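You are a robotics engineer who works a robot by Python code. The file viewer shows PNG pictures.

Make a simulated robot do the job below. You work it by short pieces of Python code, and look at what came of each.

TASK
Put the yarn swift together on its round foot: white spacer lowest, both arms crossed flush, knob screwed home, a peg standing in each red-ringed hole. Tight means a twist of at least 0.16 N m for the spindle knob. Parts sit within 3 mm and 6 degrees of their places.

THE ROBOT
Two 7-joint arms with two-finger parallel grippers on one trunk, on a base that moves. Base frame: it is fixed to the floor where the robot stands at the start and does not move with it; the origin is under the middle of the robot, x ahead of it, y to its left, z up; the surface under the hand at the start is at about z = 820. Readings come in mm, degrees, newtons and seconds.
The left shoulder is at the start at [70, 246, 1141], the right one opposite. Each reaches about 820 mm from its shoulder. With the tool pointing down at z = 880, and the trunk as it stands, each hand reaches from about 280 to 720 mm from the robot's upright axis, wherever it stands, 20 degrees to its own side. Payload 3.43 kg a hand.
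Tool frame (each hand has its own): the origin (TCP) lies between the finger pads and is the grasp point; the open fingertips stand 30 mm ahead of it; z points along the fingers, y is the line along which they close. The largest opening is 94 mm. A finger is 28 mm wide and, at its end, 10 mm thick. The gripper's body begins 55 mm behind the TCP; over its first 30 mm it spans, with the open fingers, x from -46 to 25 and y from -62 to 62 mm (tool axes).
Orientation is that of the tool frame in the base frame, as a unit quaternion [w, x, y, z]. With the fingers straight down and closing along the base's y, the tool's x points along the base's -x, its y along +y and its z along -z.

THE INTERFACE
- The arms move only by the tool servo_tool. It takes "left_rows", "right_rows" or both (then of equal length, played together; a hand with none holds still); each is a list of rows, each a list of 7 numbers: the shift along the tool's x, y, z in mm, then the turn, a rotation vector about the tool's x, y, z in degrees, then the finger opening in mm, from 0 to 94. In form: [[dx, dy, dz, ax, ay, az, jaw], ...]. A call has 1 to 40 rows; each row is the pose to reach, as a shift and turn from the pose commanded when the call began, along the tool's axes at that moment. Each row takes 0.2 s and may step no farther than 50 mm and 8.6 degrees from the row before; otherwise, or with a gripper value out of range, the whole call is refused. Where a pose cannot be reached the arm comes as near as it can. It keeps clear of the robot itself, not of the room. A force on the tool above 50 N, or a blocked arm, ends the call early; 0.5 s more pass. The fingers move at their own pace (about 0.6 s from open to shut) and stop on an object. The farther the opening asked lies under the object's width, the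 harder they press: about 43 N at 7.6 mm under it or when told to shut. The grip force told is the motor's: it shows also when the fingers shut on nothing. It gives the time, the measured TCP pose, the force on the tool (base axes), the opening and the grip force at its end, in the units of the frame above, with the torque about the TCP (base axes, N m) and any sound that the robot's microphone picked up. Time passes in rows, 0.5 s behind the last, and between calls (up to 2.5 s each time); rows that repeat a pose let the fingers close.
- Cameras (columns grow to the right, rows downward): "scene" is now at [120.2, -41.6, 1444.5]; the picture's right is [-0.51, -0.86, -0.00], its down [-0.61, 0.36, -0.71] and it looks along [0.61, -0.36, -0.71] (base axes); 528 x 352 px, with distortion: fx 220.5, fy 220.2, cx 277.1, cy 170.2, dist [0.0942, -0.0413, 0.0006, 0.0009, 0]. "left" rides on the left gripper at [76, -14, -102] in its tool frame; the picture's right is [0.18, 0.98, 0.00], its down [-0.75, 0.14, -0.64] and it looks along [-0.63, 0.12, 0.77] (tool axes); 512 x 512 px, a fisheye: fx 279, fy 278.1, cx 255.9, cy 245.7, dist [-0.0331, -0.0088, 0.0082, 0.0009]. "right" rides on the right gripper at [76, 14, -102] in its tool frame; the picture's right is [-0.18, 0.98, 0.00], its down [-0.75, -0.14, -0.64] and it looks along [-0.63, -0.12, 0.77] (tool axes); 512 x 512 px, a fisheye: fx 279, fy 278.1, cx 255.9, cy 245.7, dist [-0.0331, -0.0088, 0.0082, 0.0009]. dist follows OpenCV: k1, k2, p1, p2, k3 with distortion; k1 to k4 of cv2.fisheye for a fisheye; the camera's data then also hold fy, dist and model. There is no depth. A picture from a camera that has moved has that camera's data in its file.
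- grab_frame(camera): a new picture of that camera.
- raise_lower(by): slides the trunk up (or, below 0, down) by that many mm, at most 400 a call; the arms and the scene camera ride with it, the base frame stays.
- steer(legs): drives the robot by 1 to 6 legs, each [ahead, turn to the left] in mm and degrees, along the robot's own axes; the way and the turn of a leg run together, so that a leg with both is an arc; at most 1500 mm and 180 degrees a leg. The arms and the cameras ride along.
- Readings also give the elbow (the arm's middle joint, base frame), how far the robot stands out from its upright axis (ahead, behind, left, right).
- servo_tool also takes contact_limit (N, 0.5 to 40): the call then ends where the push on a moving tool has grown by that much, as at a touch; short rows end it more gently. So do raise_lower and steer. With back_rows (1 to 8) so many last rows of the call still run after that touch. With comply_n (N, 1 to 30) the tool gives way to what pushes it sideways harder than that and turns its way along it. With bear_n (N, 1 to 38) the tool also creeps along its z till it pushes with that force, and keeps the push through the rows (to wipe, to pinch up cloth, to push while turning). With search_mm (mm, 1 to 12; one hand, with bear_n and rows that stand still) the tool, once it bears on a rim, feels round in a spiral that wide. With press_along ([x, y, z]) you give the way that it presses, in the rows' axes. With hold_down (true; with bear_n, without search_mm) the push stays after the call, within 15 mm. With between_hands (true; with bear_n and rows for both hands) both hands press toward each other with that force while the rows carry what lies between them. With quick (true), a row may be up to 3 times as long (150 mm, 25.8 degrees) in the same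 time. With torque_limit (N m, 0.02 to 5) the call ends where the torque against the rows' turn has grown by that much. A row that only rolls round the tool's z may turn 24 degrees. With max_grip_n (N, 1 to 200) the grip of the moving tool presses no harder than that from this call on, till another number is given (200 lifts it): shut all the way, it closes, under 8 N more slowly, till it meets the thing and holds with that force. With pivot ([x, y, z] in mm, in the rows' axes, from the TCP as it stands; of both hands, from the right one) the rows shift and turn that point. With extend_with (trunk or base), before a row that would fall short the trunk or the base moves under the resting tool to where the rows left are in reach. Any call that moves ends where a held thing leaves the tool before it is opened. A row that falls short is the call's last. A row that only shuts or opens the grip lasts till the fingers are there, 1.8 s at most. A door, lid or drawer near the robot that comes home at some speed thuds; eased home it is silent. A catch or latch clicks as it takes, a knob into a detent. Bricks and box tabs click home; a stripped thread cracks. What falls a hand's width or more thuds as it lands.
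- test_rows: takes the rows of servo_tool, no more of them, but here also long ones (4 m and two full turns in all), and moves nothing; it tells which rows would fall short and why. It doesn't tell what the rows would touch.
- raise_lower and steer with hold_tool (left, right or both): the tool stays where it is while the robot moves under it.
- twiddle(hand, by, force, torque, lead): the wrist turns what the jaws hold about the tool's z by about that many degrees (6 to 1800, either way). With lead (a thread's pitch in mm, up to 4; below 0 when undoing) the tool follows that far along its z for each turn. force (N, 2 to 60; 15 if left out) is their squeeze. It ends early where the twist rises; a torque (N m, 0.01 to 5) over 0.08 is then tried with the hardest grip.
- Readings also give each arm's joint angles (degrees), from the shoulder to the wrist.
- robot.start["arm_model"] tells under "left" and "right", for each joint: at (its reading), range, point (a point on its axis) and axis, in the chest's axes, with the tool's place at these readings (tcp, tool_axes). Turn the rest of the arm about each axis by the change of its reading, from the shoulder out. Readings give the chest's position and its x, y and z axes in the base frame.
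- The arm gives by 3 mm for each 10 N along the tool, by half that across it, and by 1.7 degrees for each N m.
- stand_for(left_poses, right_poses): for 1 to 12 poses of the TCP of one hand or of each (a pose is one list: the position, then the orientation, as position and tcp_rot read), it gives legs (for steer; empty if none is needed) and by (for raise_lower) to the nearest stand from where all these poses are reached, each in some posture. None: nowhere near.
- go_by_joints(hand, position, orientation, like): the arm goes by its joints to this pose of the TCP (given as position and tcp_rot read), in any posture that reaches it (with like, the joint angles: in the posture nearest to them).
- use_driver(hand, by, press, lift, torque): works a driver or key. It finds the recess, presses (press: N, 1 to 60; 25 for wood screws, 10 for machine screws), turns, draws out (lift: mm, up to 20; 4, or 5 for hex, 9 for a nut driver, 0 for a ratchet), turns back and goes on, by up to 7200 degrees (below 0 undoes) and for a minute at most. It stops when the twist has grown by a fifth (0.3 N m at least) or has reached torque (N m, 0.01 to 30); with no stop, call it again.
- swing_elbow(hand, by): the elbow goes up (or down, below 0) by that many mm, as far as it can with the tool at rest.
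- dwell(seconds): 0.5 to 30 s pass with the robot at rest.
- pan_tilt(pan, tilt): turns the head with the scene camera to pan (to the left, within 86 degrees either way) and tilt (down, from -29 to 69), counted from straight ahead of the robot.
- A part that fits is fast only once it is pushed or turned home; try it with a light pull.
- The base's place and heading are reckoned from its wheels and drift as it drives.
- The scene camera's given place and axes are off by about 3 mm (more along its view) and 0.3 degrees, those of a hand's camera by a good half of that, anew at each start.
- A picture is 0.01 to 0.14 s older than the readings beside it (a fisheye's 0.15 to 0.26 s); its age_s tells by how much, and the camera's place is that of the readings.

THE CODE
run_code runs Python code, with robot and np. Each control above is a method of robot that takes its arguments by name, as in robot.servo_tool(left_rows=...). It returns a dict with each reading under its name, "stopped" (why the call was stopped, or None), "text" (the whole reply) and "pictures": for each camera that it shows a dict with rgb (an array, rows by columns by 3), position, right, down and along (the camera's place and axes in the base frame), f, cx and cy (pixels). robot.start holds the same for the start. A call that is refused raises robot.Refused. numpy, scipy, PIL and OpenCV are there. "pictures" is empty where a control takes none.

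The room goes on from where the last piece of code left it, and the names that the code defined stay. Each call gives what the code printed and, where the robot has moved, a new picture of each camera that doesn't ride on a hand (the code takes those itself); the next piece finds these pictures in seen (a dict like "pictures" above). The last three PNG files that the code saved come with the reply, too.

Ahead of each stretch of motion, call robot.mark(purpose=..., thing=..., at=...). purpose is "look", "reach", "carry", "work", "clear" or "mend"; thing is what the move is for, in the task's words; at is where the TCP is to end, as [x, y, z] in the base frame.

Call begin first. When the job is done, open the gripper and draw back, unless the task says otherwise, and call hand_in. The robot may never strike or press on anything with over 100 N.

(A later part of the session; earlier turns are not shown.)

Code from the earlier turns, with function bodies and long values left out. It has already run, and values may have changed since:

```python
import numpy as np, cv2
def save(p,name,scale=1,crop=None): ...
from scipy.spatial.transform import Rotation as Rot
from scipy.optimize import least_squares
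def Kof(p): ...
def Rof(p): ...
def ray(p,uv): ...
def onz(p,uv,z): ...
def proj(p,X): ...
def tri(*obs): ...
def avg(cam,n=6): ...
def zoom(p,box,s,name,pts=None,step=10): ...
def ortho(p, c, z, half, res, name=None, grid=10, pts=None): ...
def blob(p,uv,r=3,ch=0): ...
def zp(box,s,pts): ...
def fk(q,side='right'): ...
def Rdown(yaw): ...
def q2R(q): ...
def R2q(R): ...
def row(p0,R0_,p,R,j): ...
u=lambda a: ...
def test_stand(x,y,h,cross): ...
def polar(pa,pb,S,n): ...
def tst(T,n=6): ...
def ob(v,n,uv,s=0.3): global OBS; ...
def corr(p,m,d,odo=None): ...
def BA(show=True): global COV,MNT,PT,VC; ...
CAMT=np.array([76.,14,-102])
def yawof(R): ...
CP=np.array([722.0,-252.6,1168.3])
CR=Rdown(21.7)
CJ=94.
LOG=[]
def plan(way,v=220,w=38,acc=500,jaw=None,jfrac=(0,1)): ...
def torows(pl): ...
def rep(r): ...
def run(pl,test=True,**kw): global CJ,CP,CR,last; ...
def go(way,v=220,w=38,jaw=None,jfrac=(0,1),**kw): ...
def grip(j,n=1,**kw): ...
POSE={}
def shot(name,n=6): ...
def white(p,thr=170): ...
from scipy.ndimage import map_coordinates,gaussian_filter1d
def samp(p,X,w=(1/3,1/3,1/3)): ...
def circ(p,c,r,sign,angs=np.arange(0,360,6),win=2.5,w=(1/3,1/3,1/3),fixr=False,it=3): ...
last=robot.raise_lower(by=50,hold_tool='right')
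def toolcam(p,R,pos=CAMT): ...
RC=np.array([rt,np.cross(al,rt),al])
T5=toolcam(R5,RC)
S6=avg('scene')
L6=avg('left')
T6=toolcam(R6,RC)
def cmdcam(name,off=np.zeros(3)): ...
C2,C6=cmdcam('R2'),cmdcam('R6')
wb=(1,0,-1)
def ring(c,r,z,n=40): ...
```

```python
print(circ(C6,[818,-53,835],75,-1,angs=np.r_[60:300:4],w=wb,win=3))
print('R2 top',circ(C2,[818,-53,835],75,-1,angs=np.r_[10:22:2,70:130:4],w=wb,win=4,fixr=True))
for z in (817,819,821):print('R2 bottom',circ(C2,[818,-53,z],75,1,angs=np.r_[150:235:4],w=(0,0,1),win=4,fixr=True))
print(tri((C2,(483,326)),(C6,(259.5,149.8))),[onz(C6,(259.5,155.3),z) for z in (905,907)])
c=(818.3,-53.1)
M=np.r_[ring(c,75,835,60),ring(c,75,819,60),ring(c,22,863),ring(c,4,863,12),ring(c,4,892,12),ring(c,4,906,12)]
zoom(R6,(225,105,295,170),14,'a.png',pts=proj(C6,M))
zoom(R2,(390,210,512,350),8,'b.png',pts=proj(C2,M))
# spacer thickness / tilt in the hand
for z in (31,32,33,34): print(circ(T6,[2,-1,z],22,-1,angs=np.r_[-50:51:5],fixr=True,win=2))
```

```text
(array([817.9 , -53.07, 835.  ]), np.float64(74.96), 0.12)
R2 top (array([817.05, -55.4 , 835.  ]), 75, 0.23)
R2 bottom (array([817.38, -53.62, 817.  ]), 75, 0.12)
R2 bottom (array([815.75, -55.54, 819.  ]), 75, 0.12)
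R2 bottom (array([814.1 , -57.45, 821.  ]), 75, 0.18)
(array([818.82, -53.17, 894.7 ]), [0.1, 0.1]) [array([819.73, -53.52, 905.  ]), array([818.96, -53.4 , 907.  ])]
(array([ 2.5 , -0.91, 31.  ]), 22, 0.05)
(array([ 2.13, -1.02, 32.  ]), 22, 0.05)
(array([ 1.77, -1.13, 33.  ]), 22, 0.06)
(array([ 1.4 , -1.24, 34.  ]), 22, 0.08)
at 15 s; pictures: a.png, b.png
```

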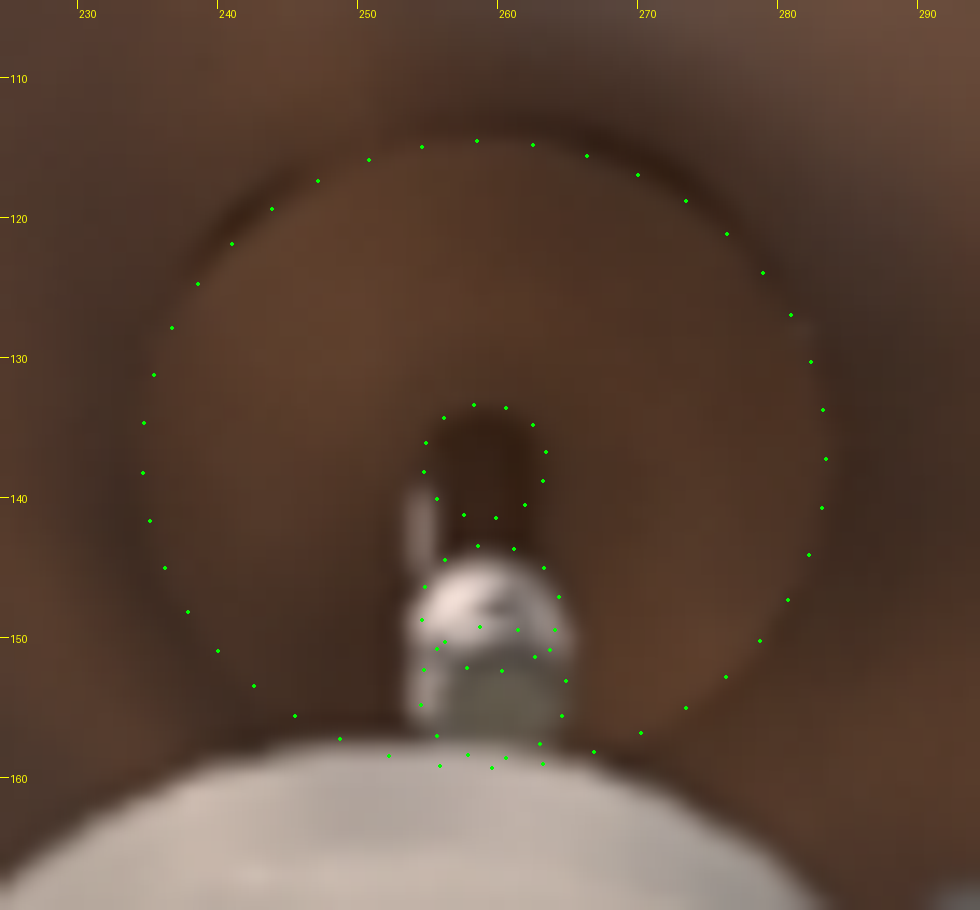

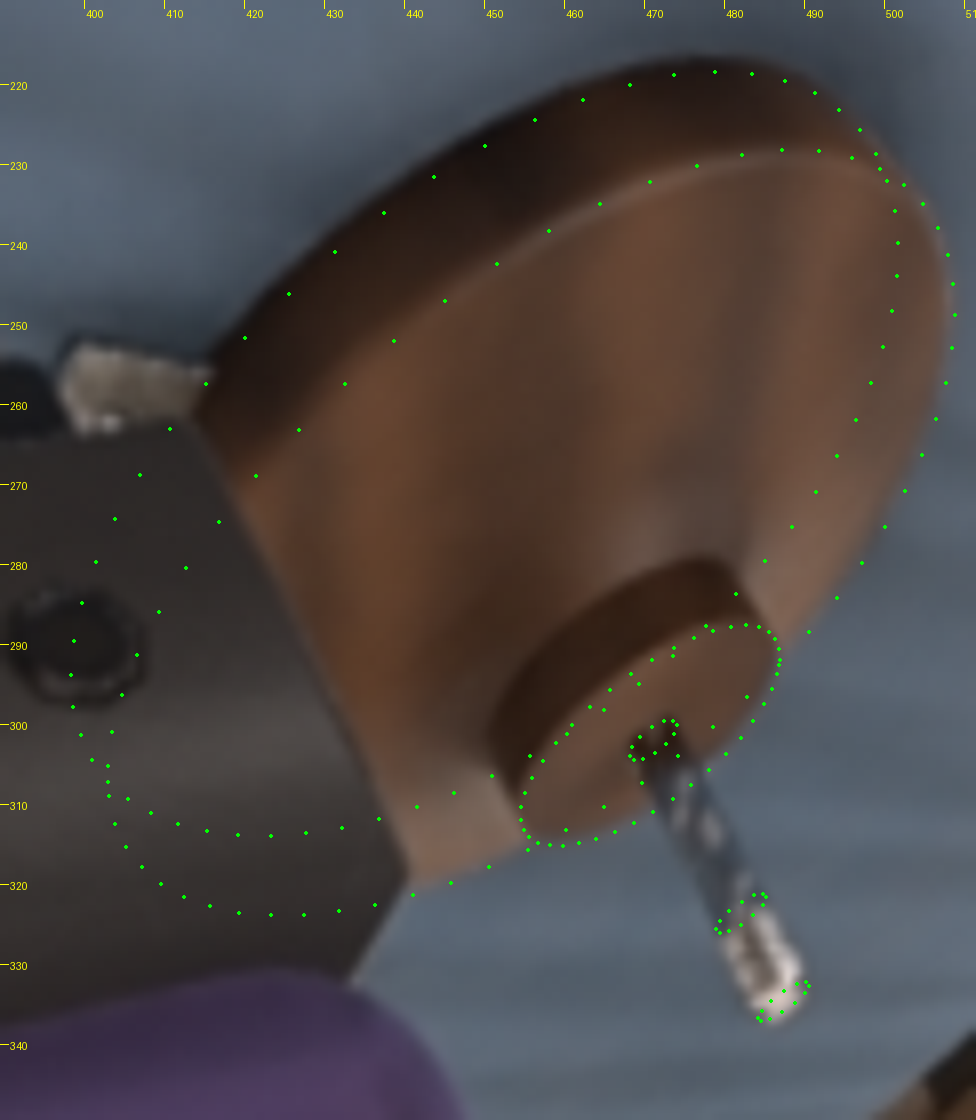

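```python
robot.mark(purpose='carry',thing='white spacer',at=[820.7,-52.2,895])
go([([820.7,-52.2,960],0),([820.7,-52.2,944],0)],v=110)
r=go([([820.7,-52.2,928],0)],v=12,contact_limit=3)
print(r['text'])
shot('R7');zoom(R7,(170,120,350,280),6,'b.png')
```

```text
t 16.6 stop None | cmd [820.7 -52.2 944. ] -0.0 read-cmd [1.7 0.  0.2] rot [0.11, -0.11, 0.11] | F [-0.6, -0.1, -1.0] M [0.0, -0.01, 0.0] open 42.4 42.9 | q [135.5, -8.8, -21.9, 105.1, 46.9, -45.8, -5.1] chest z 1190.0
    {"right joints allow a turn about the tool's z of": [80.0, -250.0]}
t 18.1 stop stopped in row 5 (right hand): the force on the tool changed by as much as was asked; the commanded pose now lies on the row's line, as far along as the tool got | cmd [820.7 -52.2 928. ] -0.0 read-cmd [ 1.1 -0.9 13.1] rot [0.11, -0.11, 0.11] | F [0.4, -0.3, 0.0] M [-0.02, -0.01, 0.02] open 42.4 42.4 | q [135.2, -8.5, -21.8, 105.1, 46.7, -45.2, -5.4] chest z 1189.9
    {"right joints allow a turn about the tool's z of": [90.0, -250.0], 'stopped in row 5 (right hand)': "the force on the tool changed by as much as was asked; the commanded pose now lies on the row's line, as far along as the tool got"}
clock: 18.1
left_position: [680.9, 221.0, 1149.7]
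left_tcp_rot: [0.0, -0.187, 0.982, 0.0]
left_wrist_force: [-0.5, -0.4, 0.8]
left_moment: [-0.03, 0.02, -0.01]
left_opening: 94.0
left_gripper_force: 0.1
left_joint angles: [151.7, -7.2, 42.3, 85.4, 8.8, -82.0, 69.8]
left_elbow: [383.8, 348.6, 1431.3]
right_position: [821.8, -53.1, 941.1]
right_tcp_rot: [0.001, -0.001, 1.0, 0.001]
right_wrist_force: [0.4, -0.3, 0.0]
right_moment: [-0.02, -0.01, 0.02]
right_opening: 42.4
right_gripper_force: 42.4
right_joint angles: [135.2, -8.5, -21.8, 105.1, 46.7, -45.2, -5.4]
right_elbow: [596.5, -1.5, 1376.1]
right joints allow a turn about the tool's z of: [90.0, -250.0]
trunk travel left (down, up): [-771.0, 69.0]
robot x, y, heading: [246.1, 88.4, 21.6]
stands out: [539.0, 272.0, 309.0, 403.0]
chest position: [246.6, 88.8, 1189.9]
chest axes: [[0.9295, 0.3688, -0.0002], [-0.3688, 0.9295, 0.0001], [0.0002, 0.0, 1.0]]
head pan, tilt: [-30.6, 45.0]
stopped in row 5 (right hand): the force on the tool changed by as much as was asked; the commanded pose now lies on the row's line, as far along as the tool got
R7 cam in cmd tool [  76.4   15.1 -114.4]
at 18 s; pictures: scene, b.png
```

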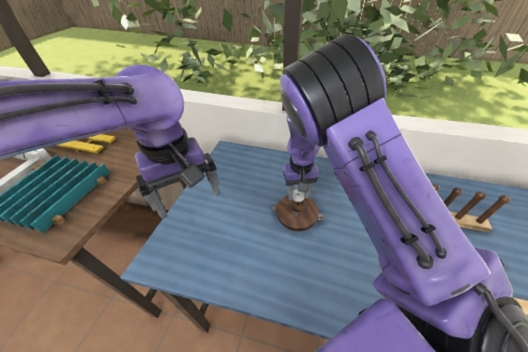

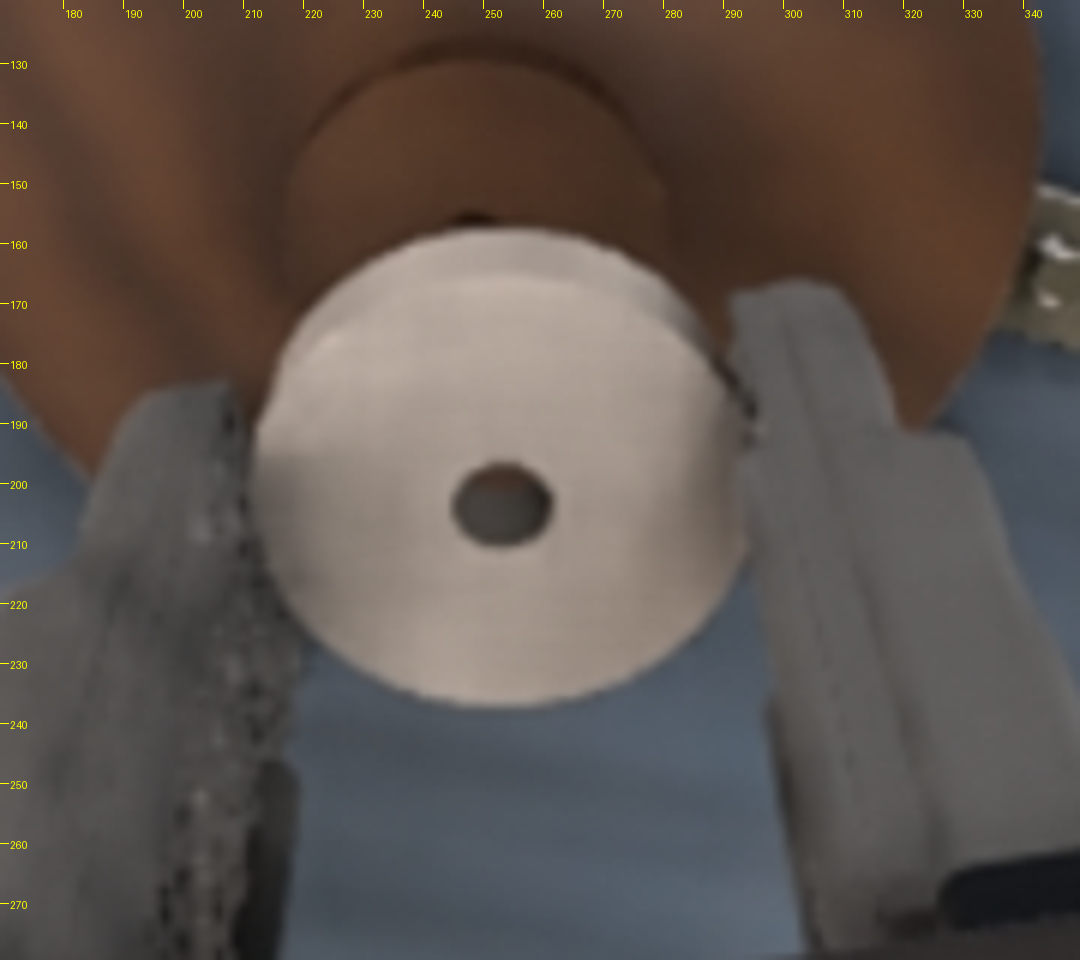

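```python
CP[2]=940.5;POSE['R7']=(CP.copy(),CR.copy(),last)
T7=toolcam(R7,RC)
def foot_in_tool(T,z0,angs,c=(0,0)):
    c=np.array([c[0],c[1],z0])
    for k in range(3):
        c,r,e=circ(T,c,75,-1,angs=angs,w=wb,win=5 if k==0 else 2.5)
        c=CAMT+(c-CAMT)*75/r
    return c,e
print('R6',foot_in_tool(T6,170,np.r_[-120:121:4],(0,3)))
c,e=foot_in_tool(T7,106,np.r_[-105:106:4],(2,-3));print('R7',c,e)
print(circ(T7,[c[0],c[1],c[2]-28.5],22,-1,angs=np.r_[-50:51:5],fixr=True,win=1.5,w=(1,0,0)))
print(circ(T7,onz(T7,(252,201.5),22),4.2,1,win=1.5))
zoom(R7,(130,50,370,260),5,'a.png',pts=proj(T7,np.r_[ring(c,75,c[2],60),ring(c,22,c[2]-28.5),ring(c,4,c[2]-28.5,12),ring(c,4,32,12)]))
```

```text
R6 (array([  0.06,   2.92, 170.15]), 0.12)
R7 [  5.3   -4.33 106.17] 0.12
(array([ 5.06, -4.26, 77.67]), 22, 0.08)
(array([ 2.04, -1.02, 22.  ]), np.float64(4.31), 0.08)
at 18 s; pictures: a.png
```

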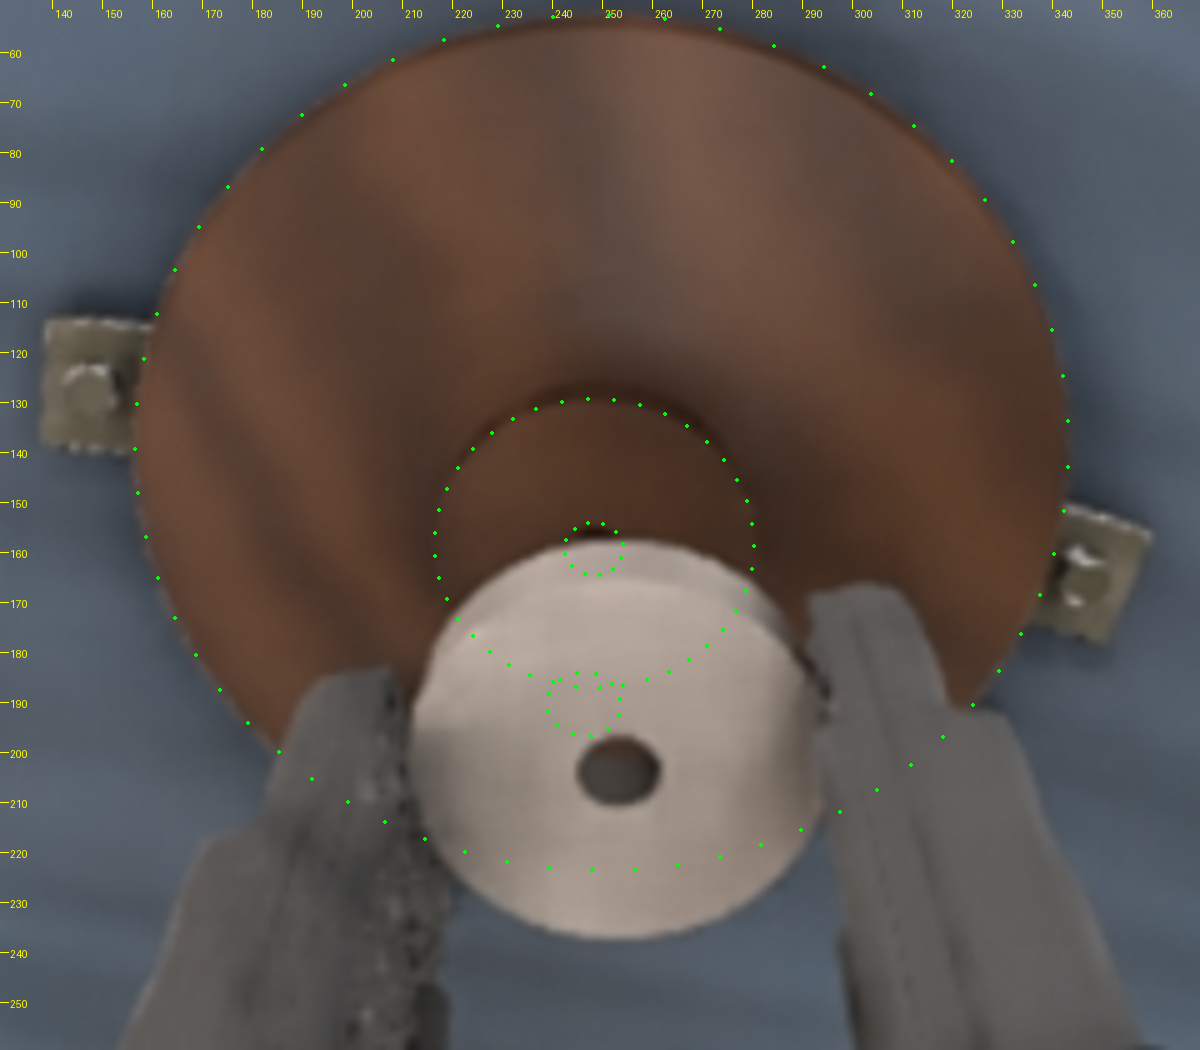

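```python
def nudge(d,dyaw=0,n=2,**kw):
    p=CP+CR@np.array(d,float);y0=yawof(CR)
    return run([(CP+(p-CP)*(i+1)/n,Rdown(y0+dyaw*(i+1)/n),CJ) for i in range(n)],test=False,**kw)
robot.mark(purpose='carry',thing='white spacer',at=[818,-55.4,896])
nudge([2.7,-3.2,-0.8])
shot('R8');T8=toolcam(R8,RC)
c,e=foot_in_tool(T8,107,np.r_[-105:106:4],(2,-1));print('R8',c,e)
print(circ(T8,[c[0],c[1],c[2]-28.5],22,-1,angs=np.r_[-50:51:5],fixr=True,win=1.5,w=(1,0,0)))
print(circ(T8,onz(T8,(252,201.5),22),4.2,1,win=1.5))
zoom(R8,(170,120,350,280),6,'b.png')
```

```text
t 18.7 stop None | cmd [818.  -55.4 941.3] -0.0 read-cmd [ 1.1 -0.1 -0.3] rot [0.11, -0.11, 0.11] | F [0.4, 0.0, 0.1] M [0.02, -0.03, -0.01] open 42.4 42.9 | q [135.6, -8.3, -21.8, 105.9, 46.6, -44.8, -6.0] chest z 1190.0
    {"right joints allow a turn about the tool's z of": [90.0, -250.0]}
R8 cam in cmd tool [  76.    14.4 -103.8]
R8 [  4.14  -2.84 106.64] 0.1
(array([ 3.92, -2.79, 78.14]), 22, 0.19)
(array([ 2.03, -1.01, 22.  ]), np.float64(4.32), 0.08)
at 19 s; pictures: scene, b.png
```

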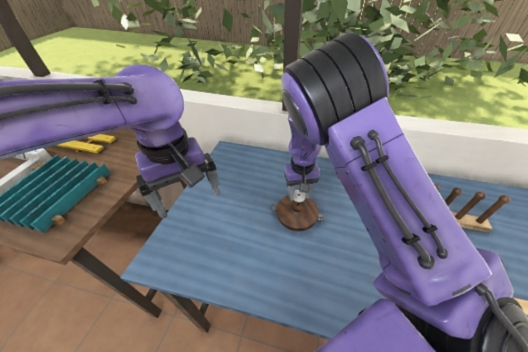

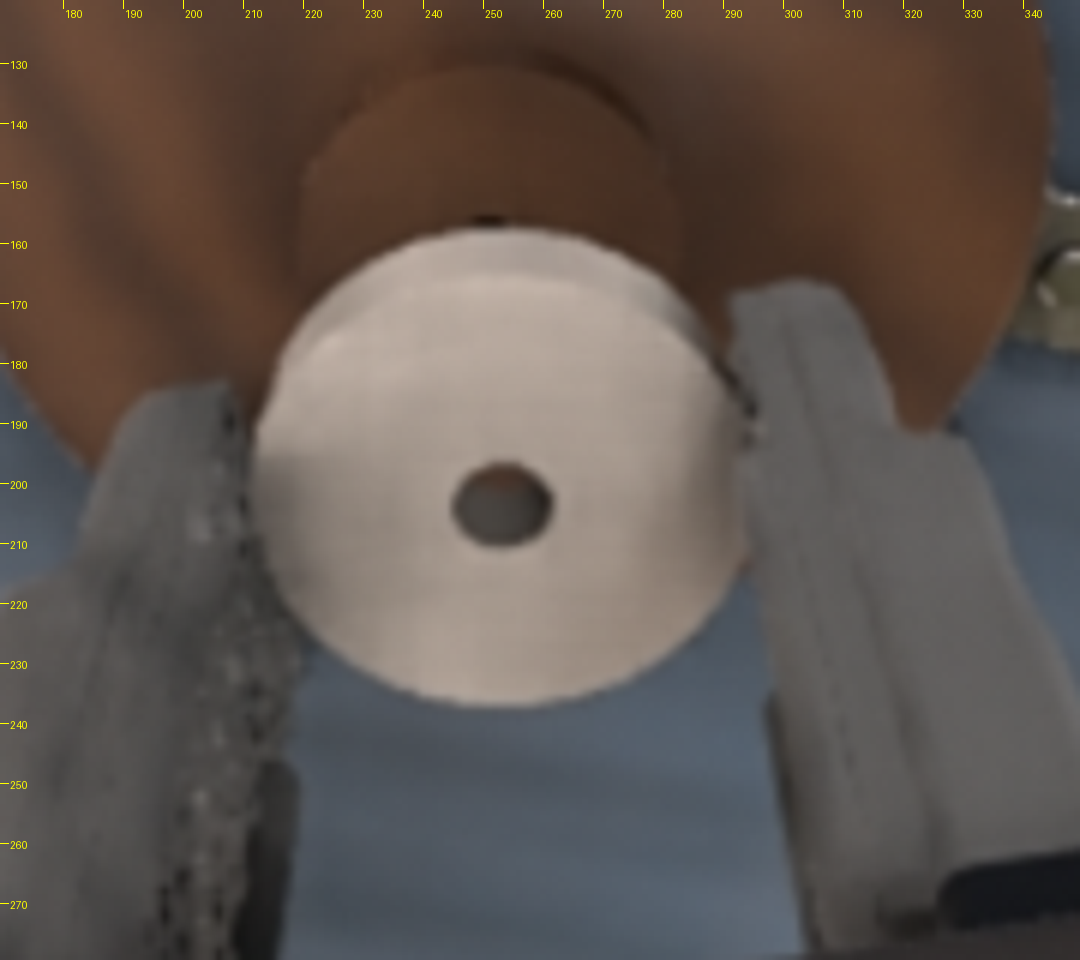

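```python
CH=np.array(last['chest axes']).T
def jac(q,pt=(0,0,32)):
    q=np.array(q,float);p,R,_=fk(q);a=p+R@pt;J=[]
    for i in range(7):
        d=np.zeros(7);d[i]=.01;p2,R2_,_=fk(q+d);J.append(np.r_[R.T@(p2+R2_@pt-a),np.degrees(Rot.from_matrix(R.T@R2_).as_rotvec())]/.01)
    return np.array(J).T
print(jac(last['right_joint angles'],(0,0,106)))
for cp,cr,r,kw in LOG:
    p,R,_=fk(r['right_joint angles']);print(r['right_joint angles'],CH@p+[246,88.6,1190]-cp,np.degrees(Rot.from_matrix(CH@R@cr.T).as_rotvec()),np.array(r['right_position'])-cp)
for n in ('R6','R7','R8'):
    p=globals()[n];print(n,p['position'],np.degrees(Rot.from_matrix(Rof(p).T@RC@POSE[n][1].T).as_rotvec()),circ(p,[817,-55,835],75,-1,angs=np.r_[75:285:4],w=wb,win=4))
```

```text
[[-5.78  0.92  3.14  9.01 -0.98 -4.45 -0.  ]
 [ 2.29 -0.97  8.81 -3.07  3.07 -0.47  0.  ]
 [-7.13  1.23  2.24  3.38 -0.   -0.    0.  ]
 [-0.37 -0.66 -0.59  0.18 -0.59  0.09  0.  ]
 [-0.93  0.26  0.39  0.92 -0.19 -0.86 -0.  ]
 [-0.    0.7  -0.71  0.36  0.78  0.5   1.  ]]
[148.4, 9.1, -47.5, 131.9, 50.3, -30.2, -56.1] [ 0.14 -1.38 49.04] [ 0.14 -0.03  0.13] [-0.8 -1.8  1.4]
[151.0, 25.5, -39.5, 141.0, 50.5, -1.8, -73.9] [ 0.96 -1.4   0.73] [ 0.11 -0.2   0.1 ] [ 2.2 -2.3 -0.3]
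[151.8, 36.5, -37.2, 142.7, 43.1, 11.8, -76.9] [ 1.31 -1.25  0.03] [ 0.2  -0.16  0.21] [ 1.6 -2.1 -0.4]
[151.7, 36.5, -37.2, 142.6, 43.1, 11.7, -76.9] [ 1.51 -1.62 -0.25] [ 0.2  -0.13  0.25] [ 1.8 -2.2 -0.6]
[143.7, -11.5, -24.4, 107.0, 46.9, -54.7, -1.6] [ 0.45 -1.78 -0.4 ] [ 0.03 -0.04  0.14] [ 2.2 -2.6  0.2]
[135.5, -8.8, -21.9, 105.1, 46.9, -45.8, -5.1] [ 1.07 -0.19 -0.69] [ 0.09 -0.09  0.02] [1.7 0.  0.2]
[135.2, -8.5, -21.8, 105.1, 46.7, -45.2, -5.4] [ 1.09 -1.14 12.56] [ 0.07 -0.18  0.03] [ 1.1 -0.9 13.1]
[135.6, -8.3, -21.8, 105.9, 46.6, -44.8, -6.0] [ 0.58 -0.28 -0.85] [ 0.11 -0.09  0.08] [ 1.1 -0.1 -0.3]
R6 [ 741.1  -43.4 1108.2] [ 0.07 -0.17 -0.19] (array([818.16, -54.43, 835.  ]), np.float64(75.33), 0.14)
R7 [ 744.3  -37.1 1042.4] [ 0.06 -0.18 -0.1 ] (array([815.47, -55.28, 835.  ]), np.float64(74.81), 0.12)
R8 [ 742.   -41.  1045.1] [ 0.07 -0.1  -0.02] (array([814.78, -57.67, 835.  ]), np.float64(75.55), 0.1)
at 19 s; pictures: none, as the robot has not moved
```

```python
nudge([1.8,-1.75,0],n=1)
shot('R9');T9=toolcam(R9,RC)
c,e=foot_in_tool(T9,107,np.r_[-105:106:4],(2,-1));print('R9',c,e)
if np.hypot(c[0]-2.2,c[1]+1.05)<1.2:
    r=run([(CP,CR,0)]*3,test=False,bear_n=8,search_mm=4)
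    shot('R10');zoom(R10,(150,100,370,290),5,'b.png')
```

```text
t 19.3 stop None | cmd [816.2  -57.15 941.3 ] -0.0 read-cmd [ 0.2   0.05 -0.5 ] rot [0.11, -0.11, 0.11] | F [-0.7, 0.1, -0.5] M [0.0, 0.03, -0.02] open 42.4 42.9 | q [135.9, -8.2, -21.8, 106.4, 46.5, -44.4, -6.4] chest z 1190.0
    {"right joints allow a turn about the tool's z of": [90.0, -250.0]}
R9 cam in cmd tool [  76.9    13.35 -101.8 ]
R9 [  2.22  -0.86 106.78] 0.11
t 27.2 stop stopped in row 3 (right hand): it sank and bears again, or is held from two sides; the commanded pose is now the measured one | cmd [816.2  -57.15 941.3 ] -0.0 read-cmd [  1.5    1.65 -44.3 ] rot [0.34, 0.0, 0.11] | F [-3.1, 0.1, 2.5] M [-0.01, 0.04, -0.02] open 42.4 42.8 | q [129.4, -5.2, -19.9, 103.6, 45.9, -38.7, -8.7] chest z 1191.8
    {'left_mean force': [-0.04, -0.07, 0.06], 'right_mean force': [-0.1, -0.25, 3.92], "right joints allow a turn about the tool's z of": [160.0, -240.0], 'the right tool went since the first touch': [1.8, 1.8, -44.0], 'stopped in row 3 (right hand)': 'it sank and bears again, or is held from two sides; the commanded pose is now the measured one'}
R10 cam in cmd tool [ 74.1   14.35 -58.2 ]
at 27 s; pictures: scene, b.png
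```

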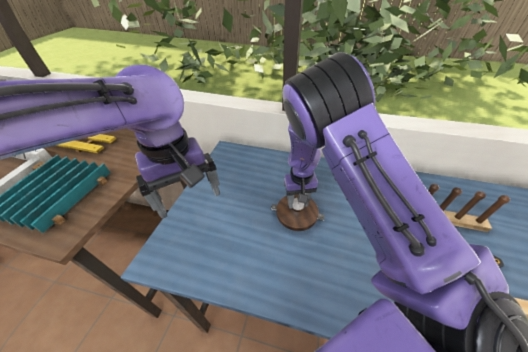

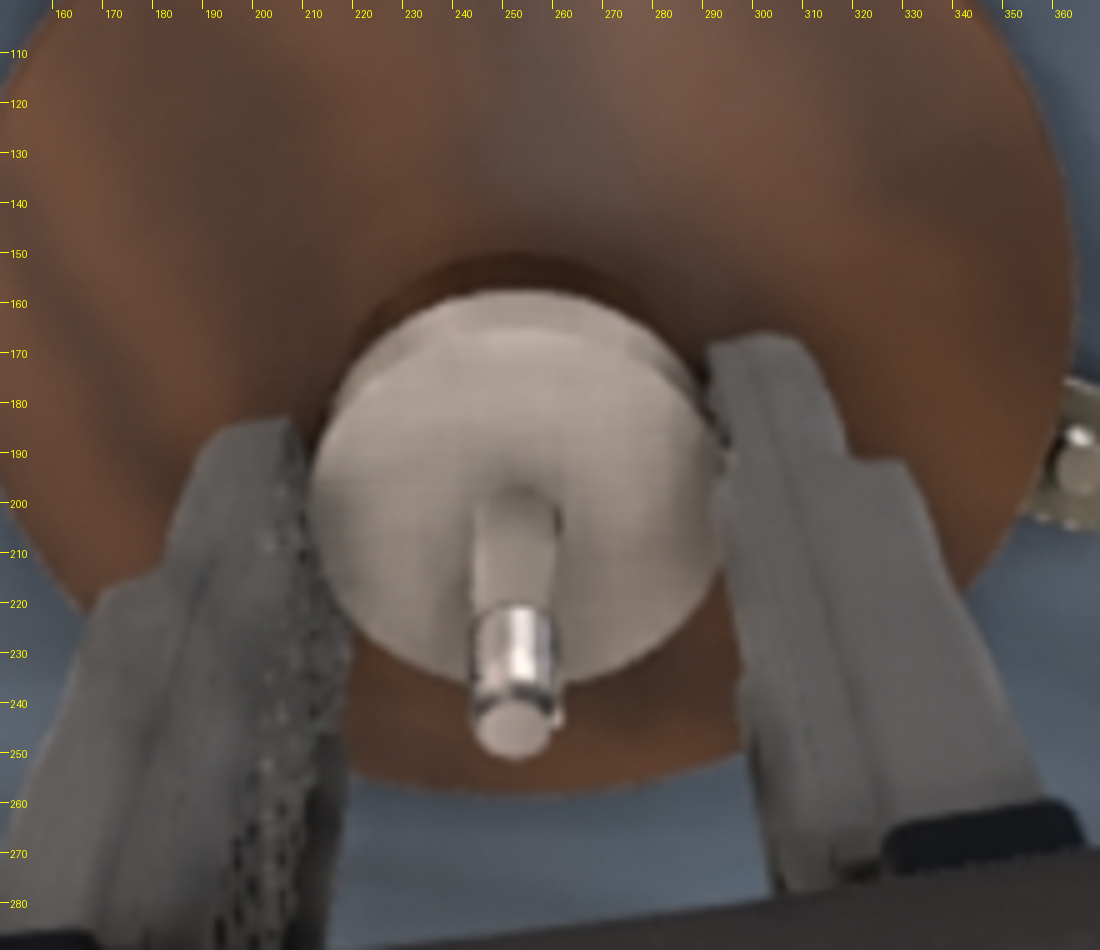

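```python
def sync(p=None):
    global CP,CR
    CP=np.array(last['right_position'],float);CR=q2R(last['right_tcp_rot'])
    if p is not None:
        CP=(CP+p['position']-CR@CAMT)/2
        CR=Rot.from_matrix([CR,Rof(p).T@RC]).mean().as_matrix()
sync(R10);POSE['R10']=(CP.copy(),CR.copy(),last);print(CP)
T10=toolcam(R10,RC);print(foot_in_tool(T10,62,np.r_[-95:96:4],(2,-1)),circ(T10,[2,-1,61],75,-1,angs=np.r_[-95:-70:3,70:96:3,160:200:4],w=wb),[onz(T10,(252,245.3),z) for z in (-12,-13)])
robot.mark(purpose='clear',thing='white spacer',at=[817,-56,955])
grip(64)
robot.mark(purpose='reach',thing='lower arm',at=[343,-580,890])
go([([CP[0],CP[1],975],0),([670,-320,975],-45),([450,-510,945],-95),([343,-580,915],-112.5),([343,-580,890],-112.5)],v=220)
shot('R11');save(R11,'a.png',2);S11=avg('scene');L11=avg('left')
```

```text
[817.91 -55.77 897.21]
(array([ 2.2, -1.9, 61.8]), 0.13) (array([ 2.51, -1.9 , 61.  ]), np.float64(74.63), 0.18) [array([  2.41,  -1.22, -12.  ]), array([  3.22,  -1.05, -13.  ])]
t 28.0 stop None | cmd [817.91 -55.77 897.21] 0.0 read-cmd [ 1.39  0.17 -1.61] rot [-0.04, 0.06, 0.11] | F [1.0, 0.4, 0.1] M [-0.01, -0.03, -0.01] open 63.6 0.0 | q [129.2, -5.1, -19.9, 103.4, 45.9, -38.7, -8.7] chest z 1191.3
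    {'left_mean force': [0.23, -0.09, -0.01], 'right_mean force': [-0.47, -0.12, 0.59], "right joints allow a turn about the tool's z of": [160.0, -240.0]}
t 32.9 stop None | cmd [ 343. -580.  890.] -112.5 read-cmd [ 3.7 -0.9 -1.6] rot [0.16, -0.03, 0.07] | F [-0.7, 0.8, 0.9] M [0.0, -0.01, 0.0] open 63.6 0.0 | q [149.6, 70.2, -112.0, 90.2, 87.2, -65.3, -6.1] chest z 1191.2
    {"right joints allow a turn about the tool's z of": [170.0, -160.0]}
R11 cam in cmd tool [  77.96   17.06 -101.6 ]
at 33 s; pictures: scene, a.png
```

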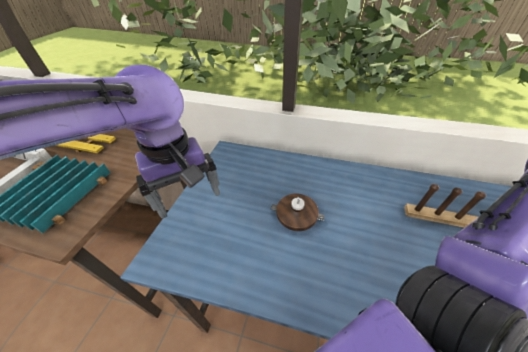

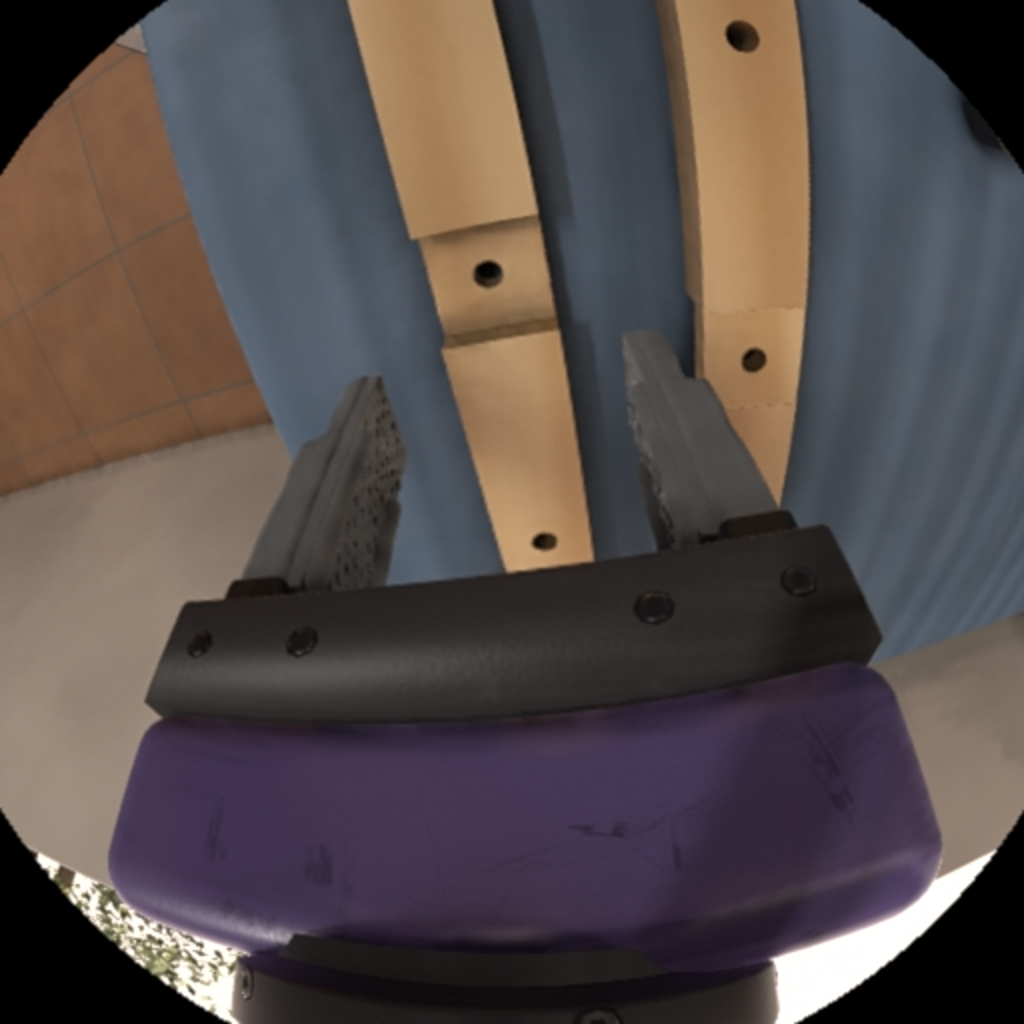

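```python
CAM2=np.array([76.,15,-102])
def TC(p): return toolcam(p,RC,CAM2)
def edge(p,a,b,sign,win=4,w=(1,0,0),n=30):
    a=np.array(a,float);b=np.array(b,float);d=(b-a)/np.linalg.norm(b-a);nn=np.array([-d[1],d[0],0])
    B=a+(b-a)*np.linspace(0,1,n)[:,None];t=np.linspace(-win,win,121)
    I=samp(p,B[:,None]+nn*t[None,:,None],w);G=sign*gaussian_filter1d(I,2,axis=1,order=1);G=np.clip(G-.5*G.max(1)[:,None],0,None)+1e-12
    return B+nn*((G*t).sum(1)/G.sum(1))[:,None]
def line(E):
    s=least_squares(lambda x:E[:,1]-x[0]-x[1]*E[:,0],[E[:,1].mean(),0],loss='soft_l1',f_scale=.1);return round(s.x[0],2),round(np.degrees(np.arctan(s.x[1])),2),round(s.fun.std(),2)
T=TC(R11)
for z in (52,55):
    print(z,'corners',onz(T,np.array([(411,238),(538,214),(442,349),(560,329)])/2,z))
    print(' holes',[circ(T,onz(T,np.array(uv)/2,zz),4.3,1,win=1.5,w=(1,0,0)) for uv,zz in(((488,273),z+9),((544,541),z),((753,360),z),((742,36),z))])
    print(' edges',line(np.r_[edge(T,[-80,-21,z],[0,-21,z],1),edge(T,[45,-21,z],[120,-21,z],1)]),line(np.r_[edge(T,[-80,15,z],[0,15,z],-1),edge(T,[45,15,z],[120,15,z],-1)]))
zoom(R11,(190,90,420,220),6,'a.png')
```

```text
52 corners [[ 45.21 -19.25  52.  ]
 [ 45.04  16.55  52.  ]
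 [  8.73 -18.96  52.  ]
 [  8.76  17.19  52.  ]]
 holes [(array([27.18, -1.46, 61.  ]), np.float64(4.35), 0.07), (array([-78.02,  -0.64,  52.  ]), np.float64(4.77), 0.11), (array([-9.86, 78.99, 52.  ]), np.float64(4.39), 0.06), (array([94.72, 80.92, 52.  ]), np.float64(4.99), 0.06)]
 edges (np.float64(-19.4), np.float64(-0.41), np.float64(0.06)) (np.float64(16.85), np.float64(-0.43), np.float64(0.34))
55 corners [[ 44.61 -19.92  55.  ]
 [ 44.43  16.58  55.  ]
 [  7.42 -19.62  55.  ]
 [  7.45  17.23  55.  ]]
 holes [(array([26.28, -1.77, 64.  ]), np.float64(4.43), 0.08), (array([-81.02,  -0.94,  55.  ]), np.float64(4.86), 0.11), (array([-11.53,  80.23,  55.  ]), np.float64(4.48), 0.07), (array([95.09, 82.21, 55.  ]), np.float64(5.09), 0.06)]
 edges (np.float64(-20.08), np.float64(-0.41), np.float64(0.07)) (np.float64(16.89), np.float64(-0.44), np.float64(0.32))
at 33 s; pictures: a.png
```

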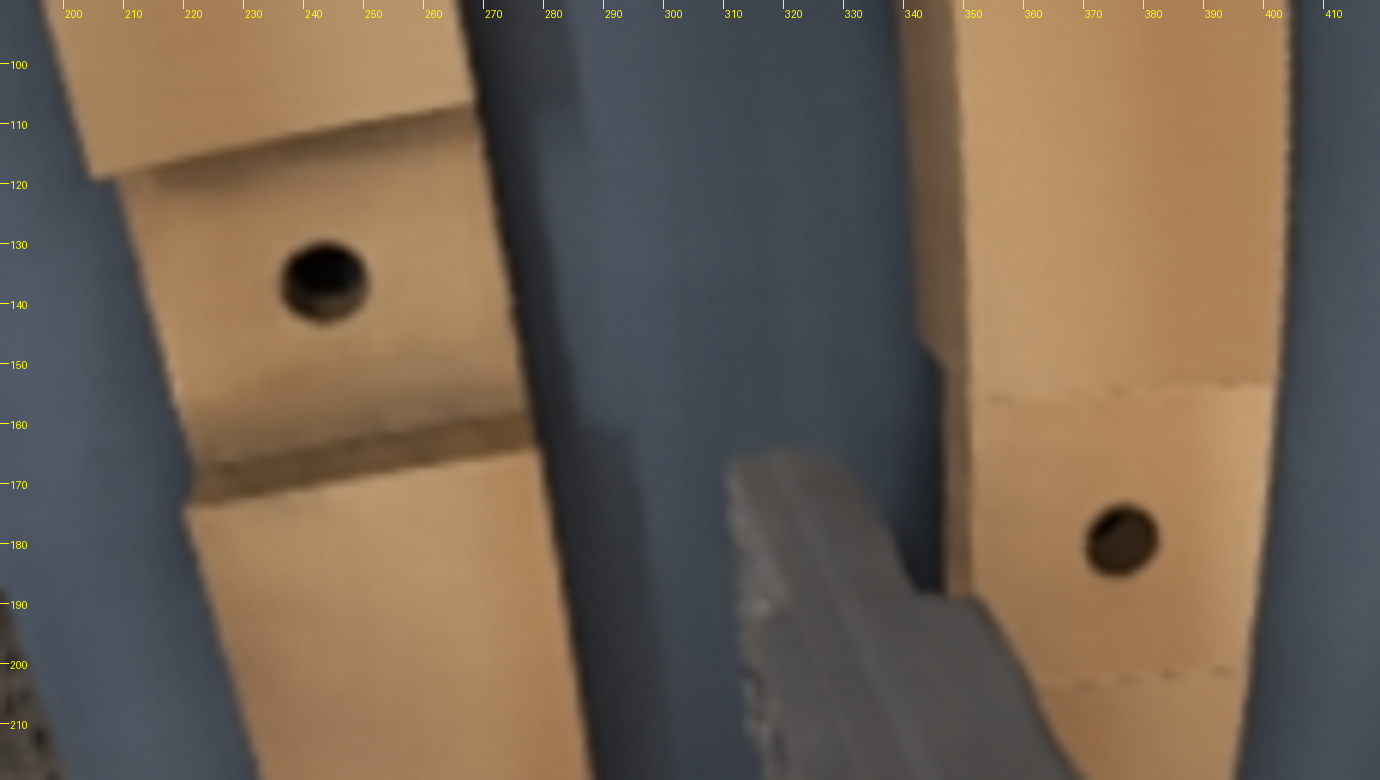

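```python
BC=CP+CR@np.array([-9.5,78.7,51.3]);Byaw=-112.5-np.degrees(np.arctan2(1.93,104.6));print('B centre',BC,Byaw)
pA=CP+CR@np.array([5,-1.3,38.5])
robot.mark(purpose='reach',thing='lower arm',at=pA.tolist())
go([(pA,-112.1)],v=70)
grip(0)
shot('R12');save(R12,'a.png',2);T=TC(R12)
def armA(T,z=12.8):
    a=line(np.r_[edge(T,[-50,-18,z],[-25,-18,z],1,win=2),edge(T,[45,-18,z],[110,-18,z],1,win=2)]);b=line(np.r_[edge(T,[45,18,z],[110,18,z],-1,win=2)])
    print('edges',a,b,'hole',circ(T,[22,0,z+10],4.3,1,win=2,w=(1,0,0)))
armA(T)
SP=np.array([816.,-56,0])
for yw in (-112,-105,-100,-90):
    e=SP+22*u(yw)
    print(yw,robot.test_rows(right_rows=torows(plan([(CP+[0,0,70],-112.1),([560,-430,945],-112.1),([720,-250,955],(yw-112)/2),(e+[0,0,955],yw),(e+[0,0,905],yw)])))['text'])
```

```text
B centre [ 412.07 -618.89  838.7 ] -113.55705839387585
t 34.2 stop None | cmd [ 343.71 -574.88  851.5 ] -112.1 read-cmd [ 2.79 -0.22 -1.3 ] rot [0.06, -0.1, 0.24] | F [-0.9, -1.0, 0.4] M [-0.05, -0.02, 0.02] open 63.6 0.1 | q [150.2, 73.9, -108.8, 89.0, 87.3, -60.1, -9.4] chest z 1191.2
    {"right joints allow a turn about the tool's z of": [180.0, -160.0]}
t 35.1 stop None | cmd [ 343.71 -574.88  851.5 ] -112.1 read-cmd [ 2.59 -0.42 -1.  ] rot [0.0, 0.0, 0.24] | F [0.6, -1.1, -0.1] M [0.16, -0.07, -0.09] open 35.9 43.0 | q [150.2, 73.9, -108.9, 89.0, 87.5, -60.1, -9.5] chest z 1191.2
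    {'left_mean force': [0.26, 0.08, -0.09], 'right_mean force': [0.75, -0.35, 1.19], "right joints allow a turn about the tool's z of": [180.0, -160.0]}
R12 cam in cmd tool [  77.24   16.44 -102.3 ]
edges (np.float64(-18.76), np.float64(0.1), np.float64(0.06)) (np.float64(18.07), np.float64(0.21), np.float64(0.36)) hole (array([20.92, -0.27, 22.8 ]), np.float64(4.61), 0.09)
-112 every row is in reach
-105 every row is in reach
-100 every row is in reach
-90 every row is in reach
at 35 s; pictures: scene, a.png
```

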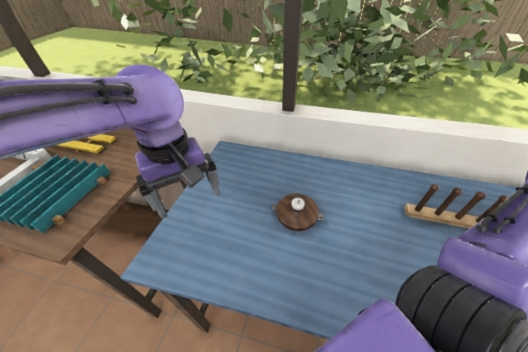

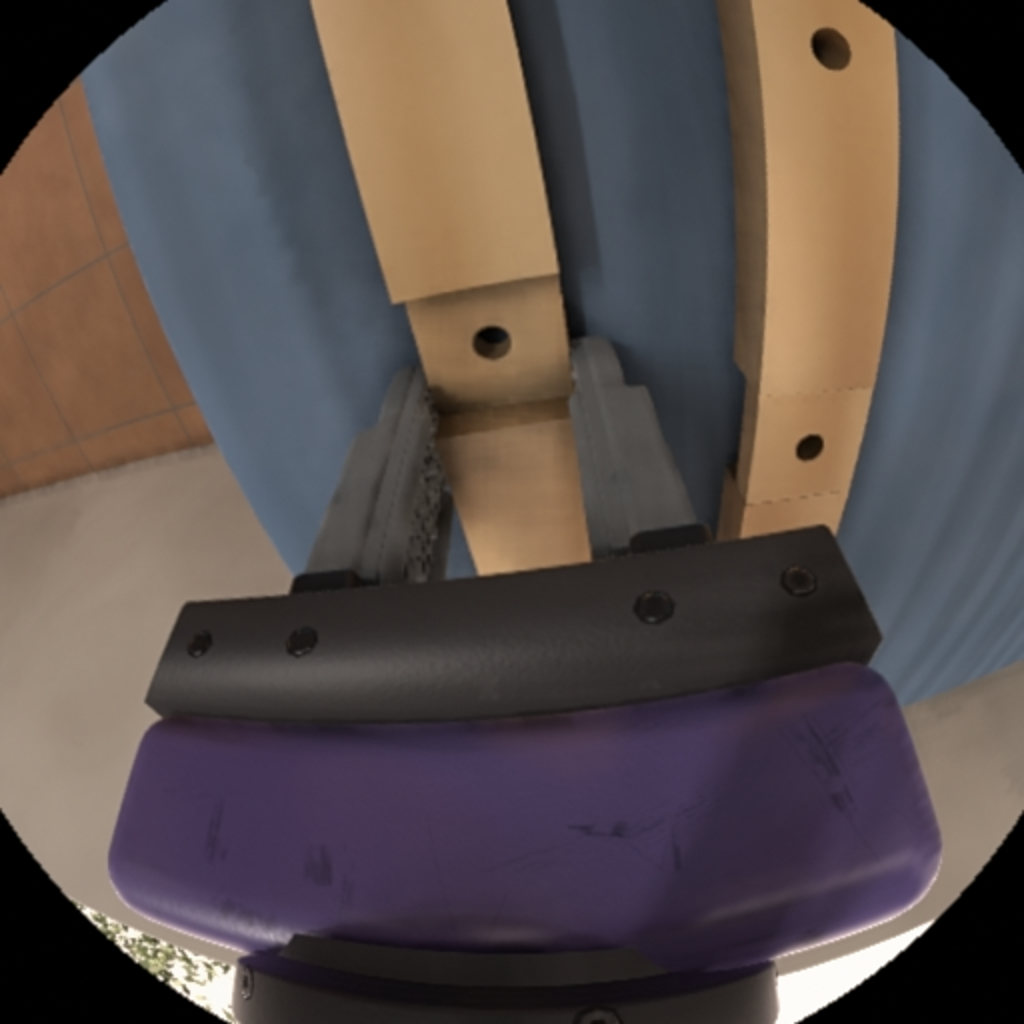

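```python
CP=CP+[2.3,-.2,-.7];BC=BC+[2.3,-.2,-.7]
e=SP+21.5*u(-112)
robot.mark(purpose='carry',thing='lower arm',at=(e+[0,0,904]).tolist())
go([(CP+[0,0,60],-112.1),([560,-430,950],-112.1),([720,-250,965],-112),(e+[0,0,968],-112),(e+[0,0,945],-112)],v=180)
shot('R13');save(R13,'a.png',2);T=TC(R13);armA(T,10.8)
L13=avg('left');S13=avg('scene');zoom(L13,(0,30,200,230),5,'b.png')
print(foot_in_tool(toolcam(R13,RC),110,np.r_[-110:-45:3,30:95:3],(21,-1)))
```

```text
t 40.3 stop None | cmd [807.95 -75.93 945.  ] -112.0 read-cmd [ 0.85 -2.27  0.3 ] rot [-0.16, 0.03, 0.14] | F [0.2, 0.9, -2.2] M [-0.03, 0.0, 0.02] open 35.8 42.8 | q [135.3, -11.5, -26.7, 109.2, 55.2, -46.9, 97.8] chest z 1190.6
    {"right joints allow a turn about the tool's z of": [70.0, -360.0]}
R13 cam in cmd tool [  75.4    14.35 -101.6 ]
edges (np.float64(-18.14), np.float64(0.08), np.float64(0.12)) (np.float64(18.03), np.float64(0.17), np.float64(0.43)) hole (array([21.93, -0.05, 20.8 ]), np.float64(4.55), 0.1)
(array([ 25.98,   0.28, 113.89]), 0.11)
at 40 s; pictures: scene, a.png, b.png
```

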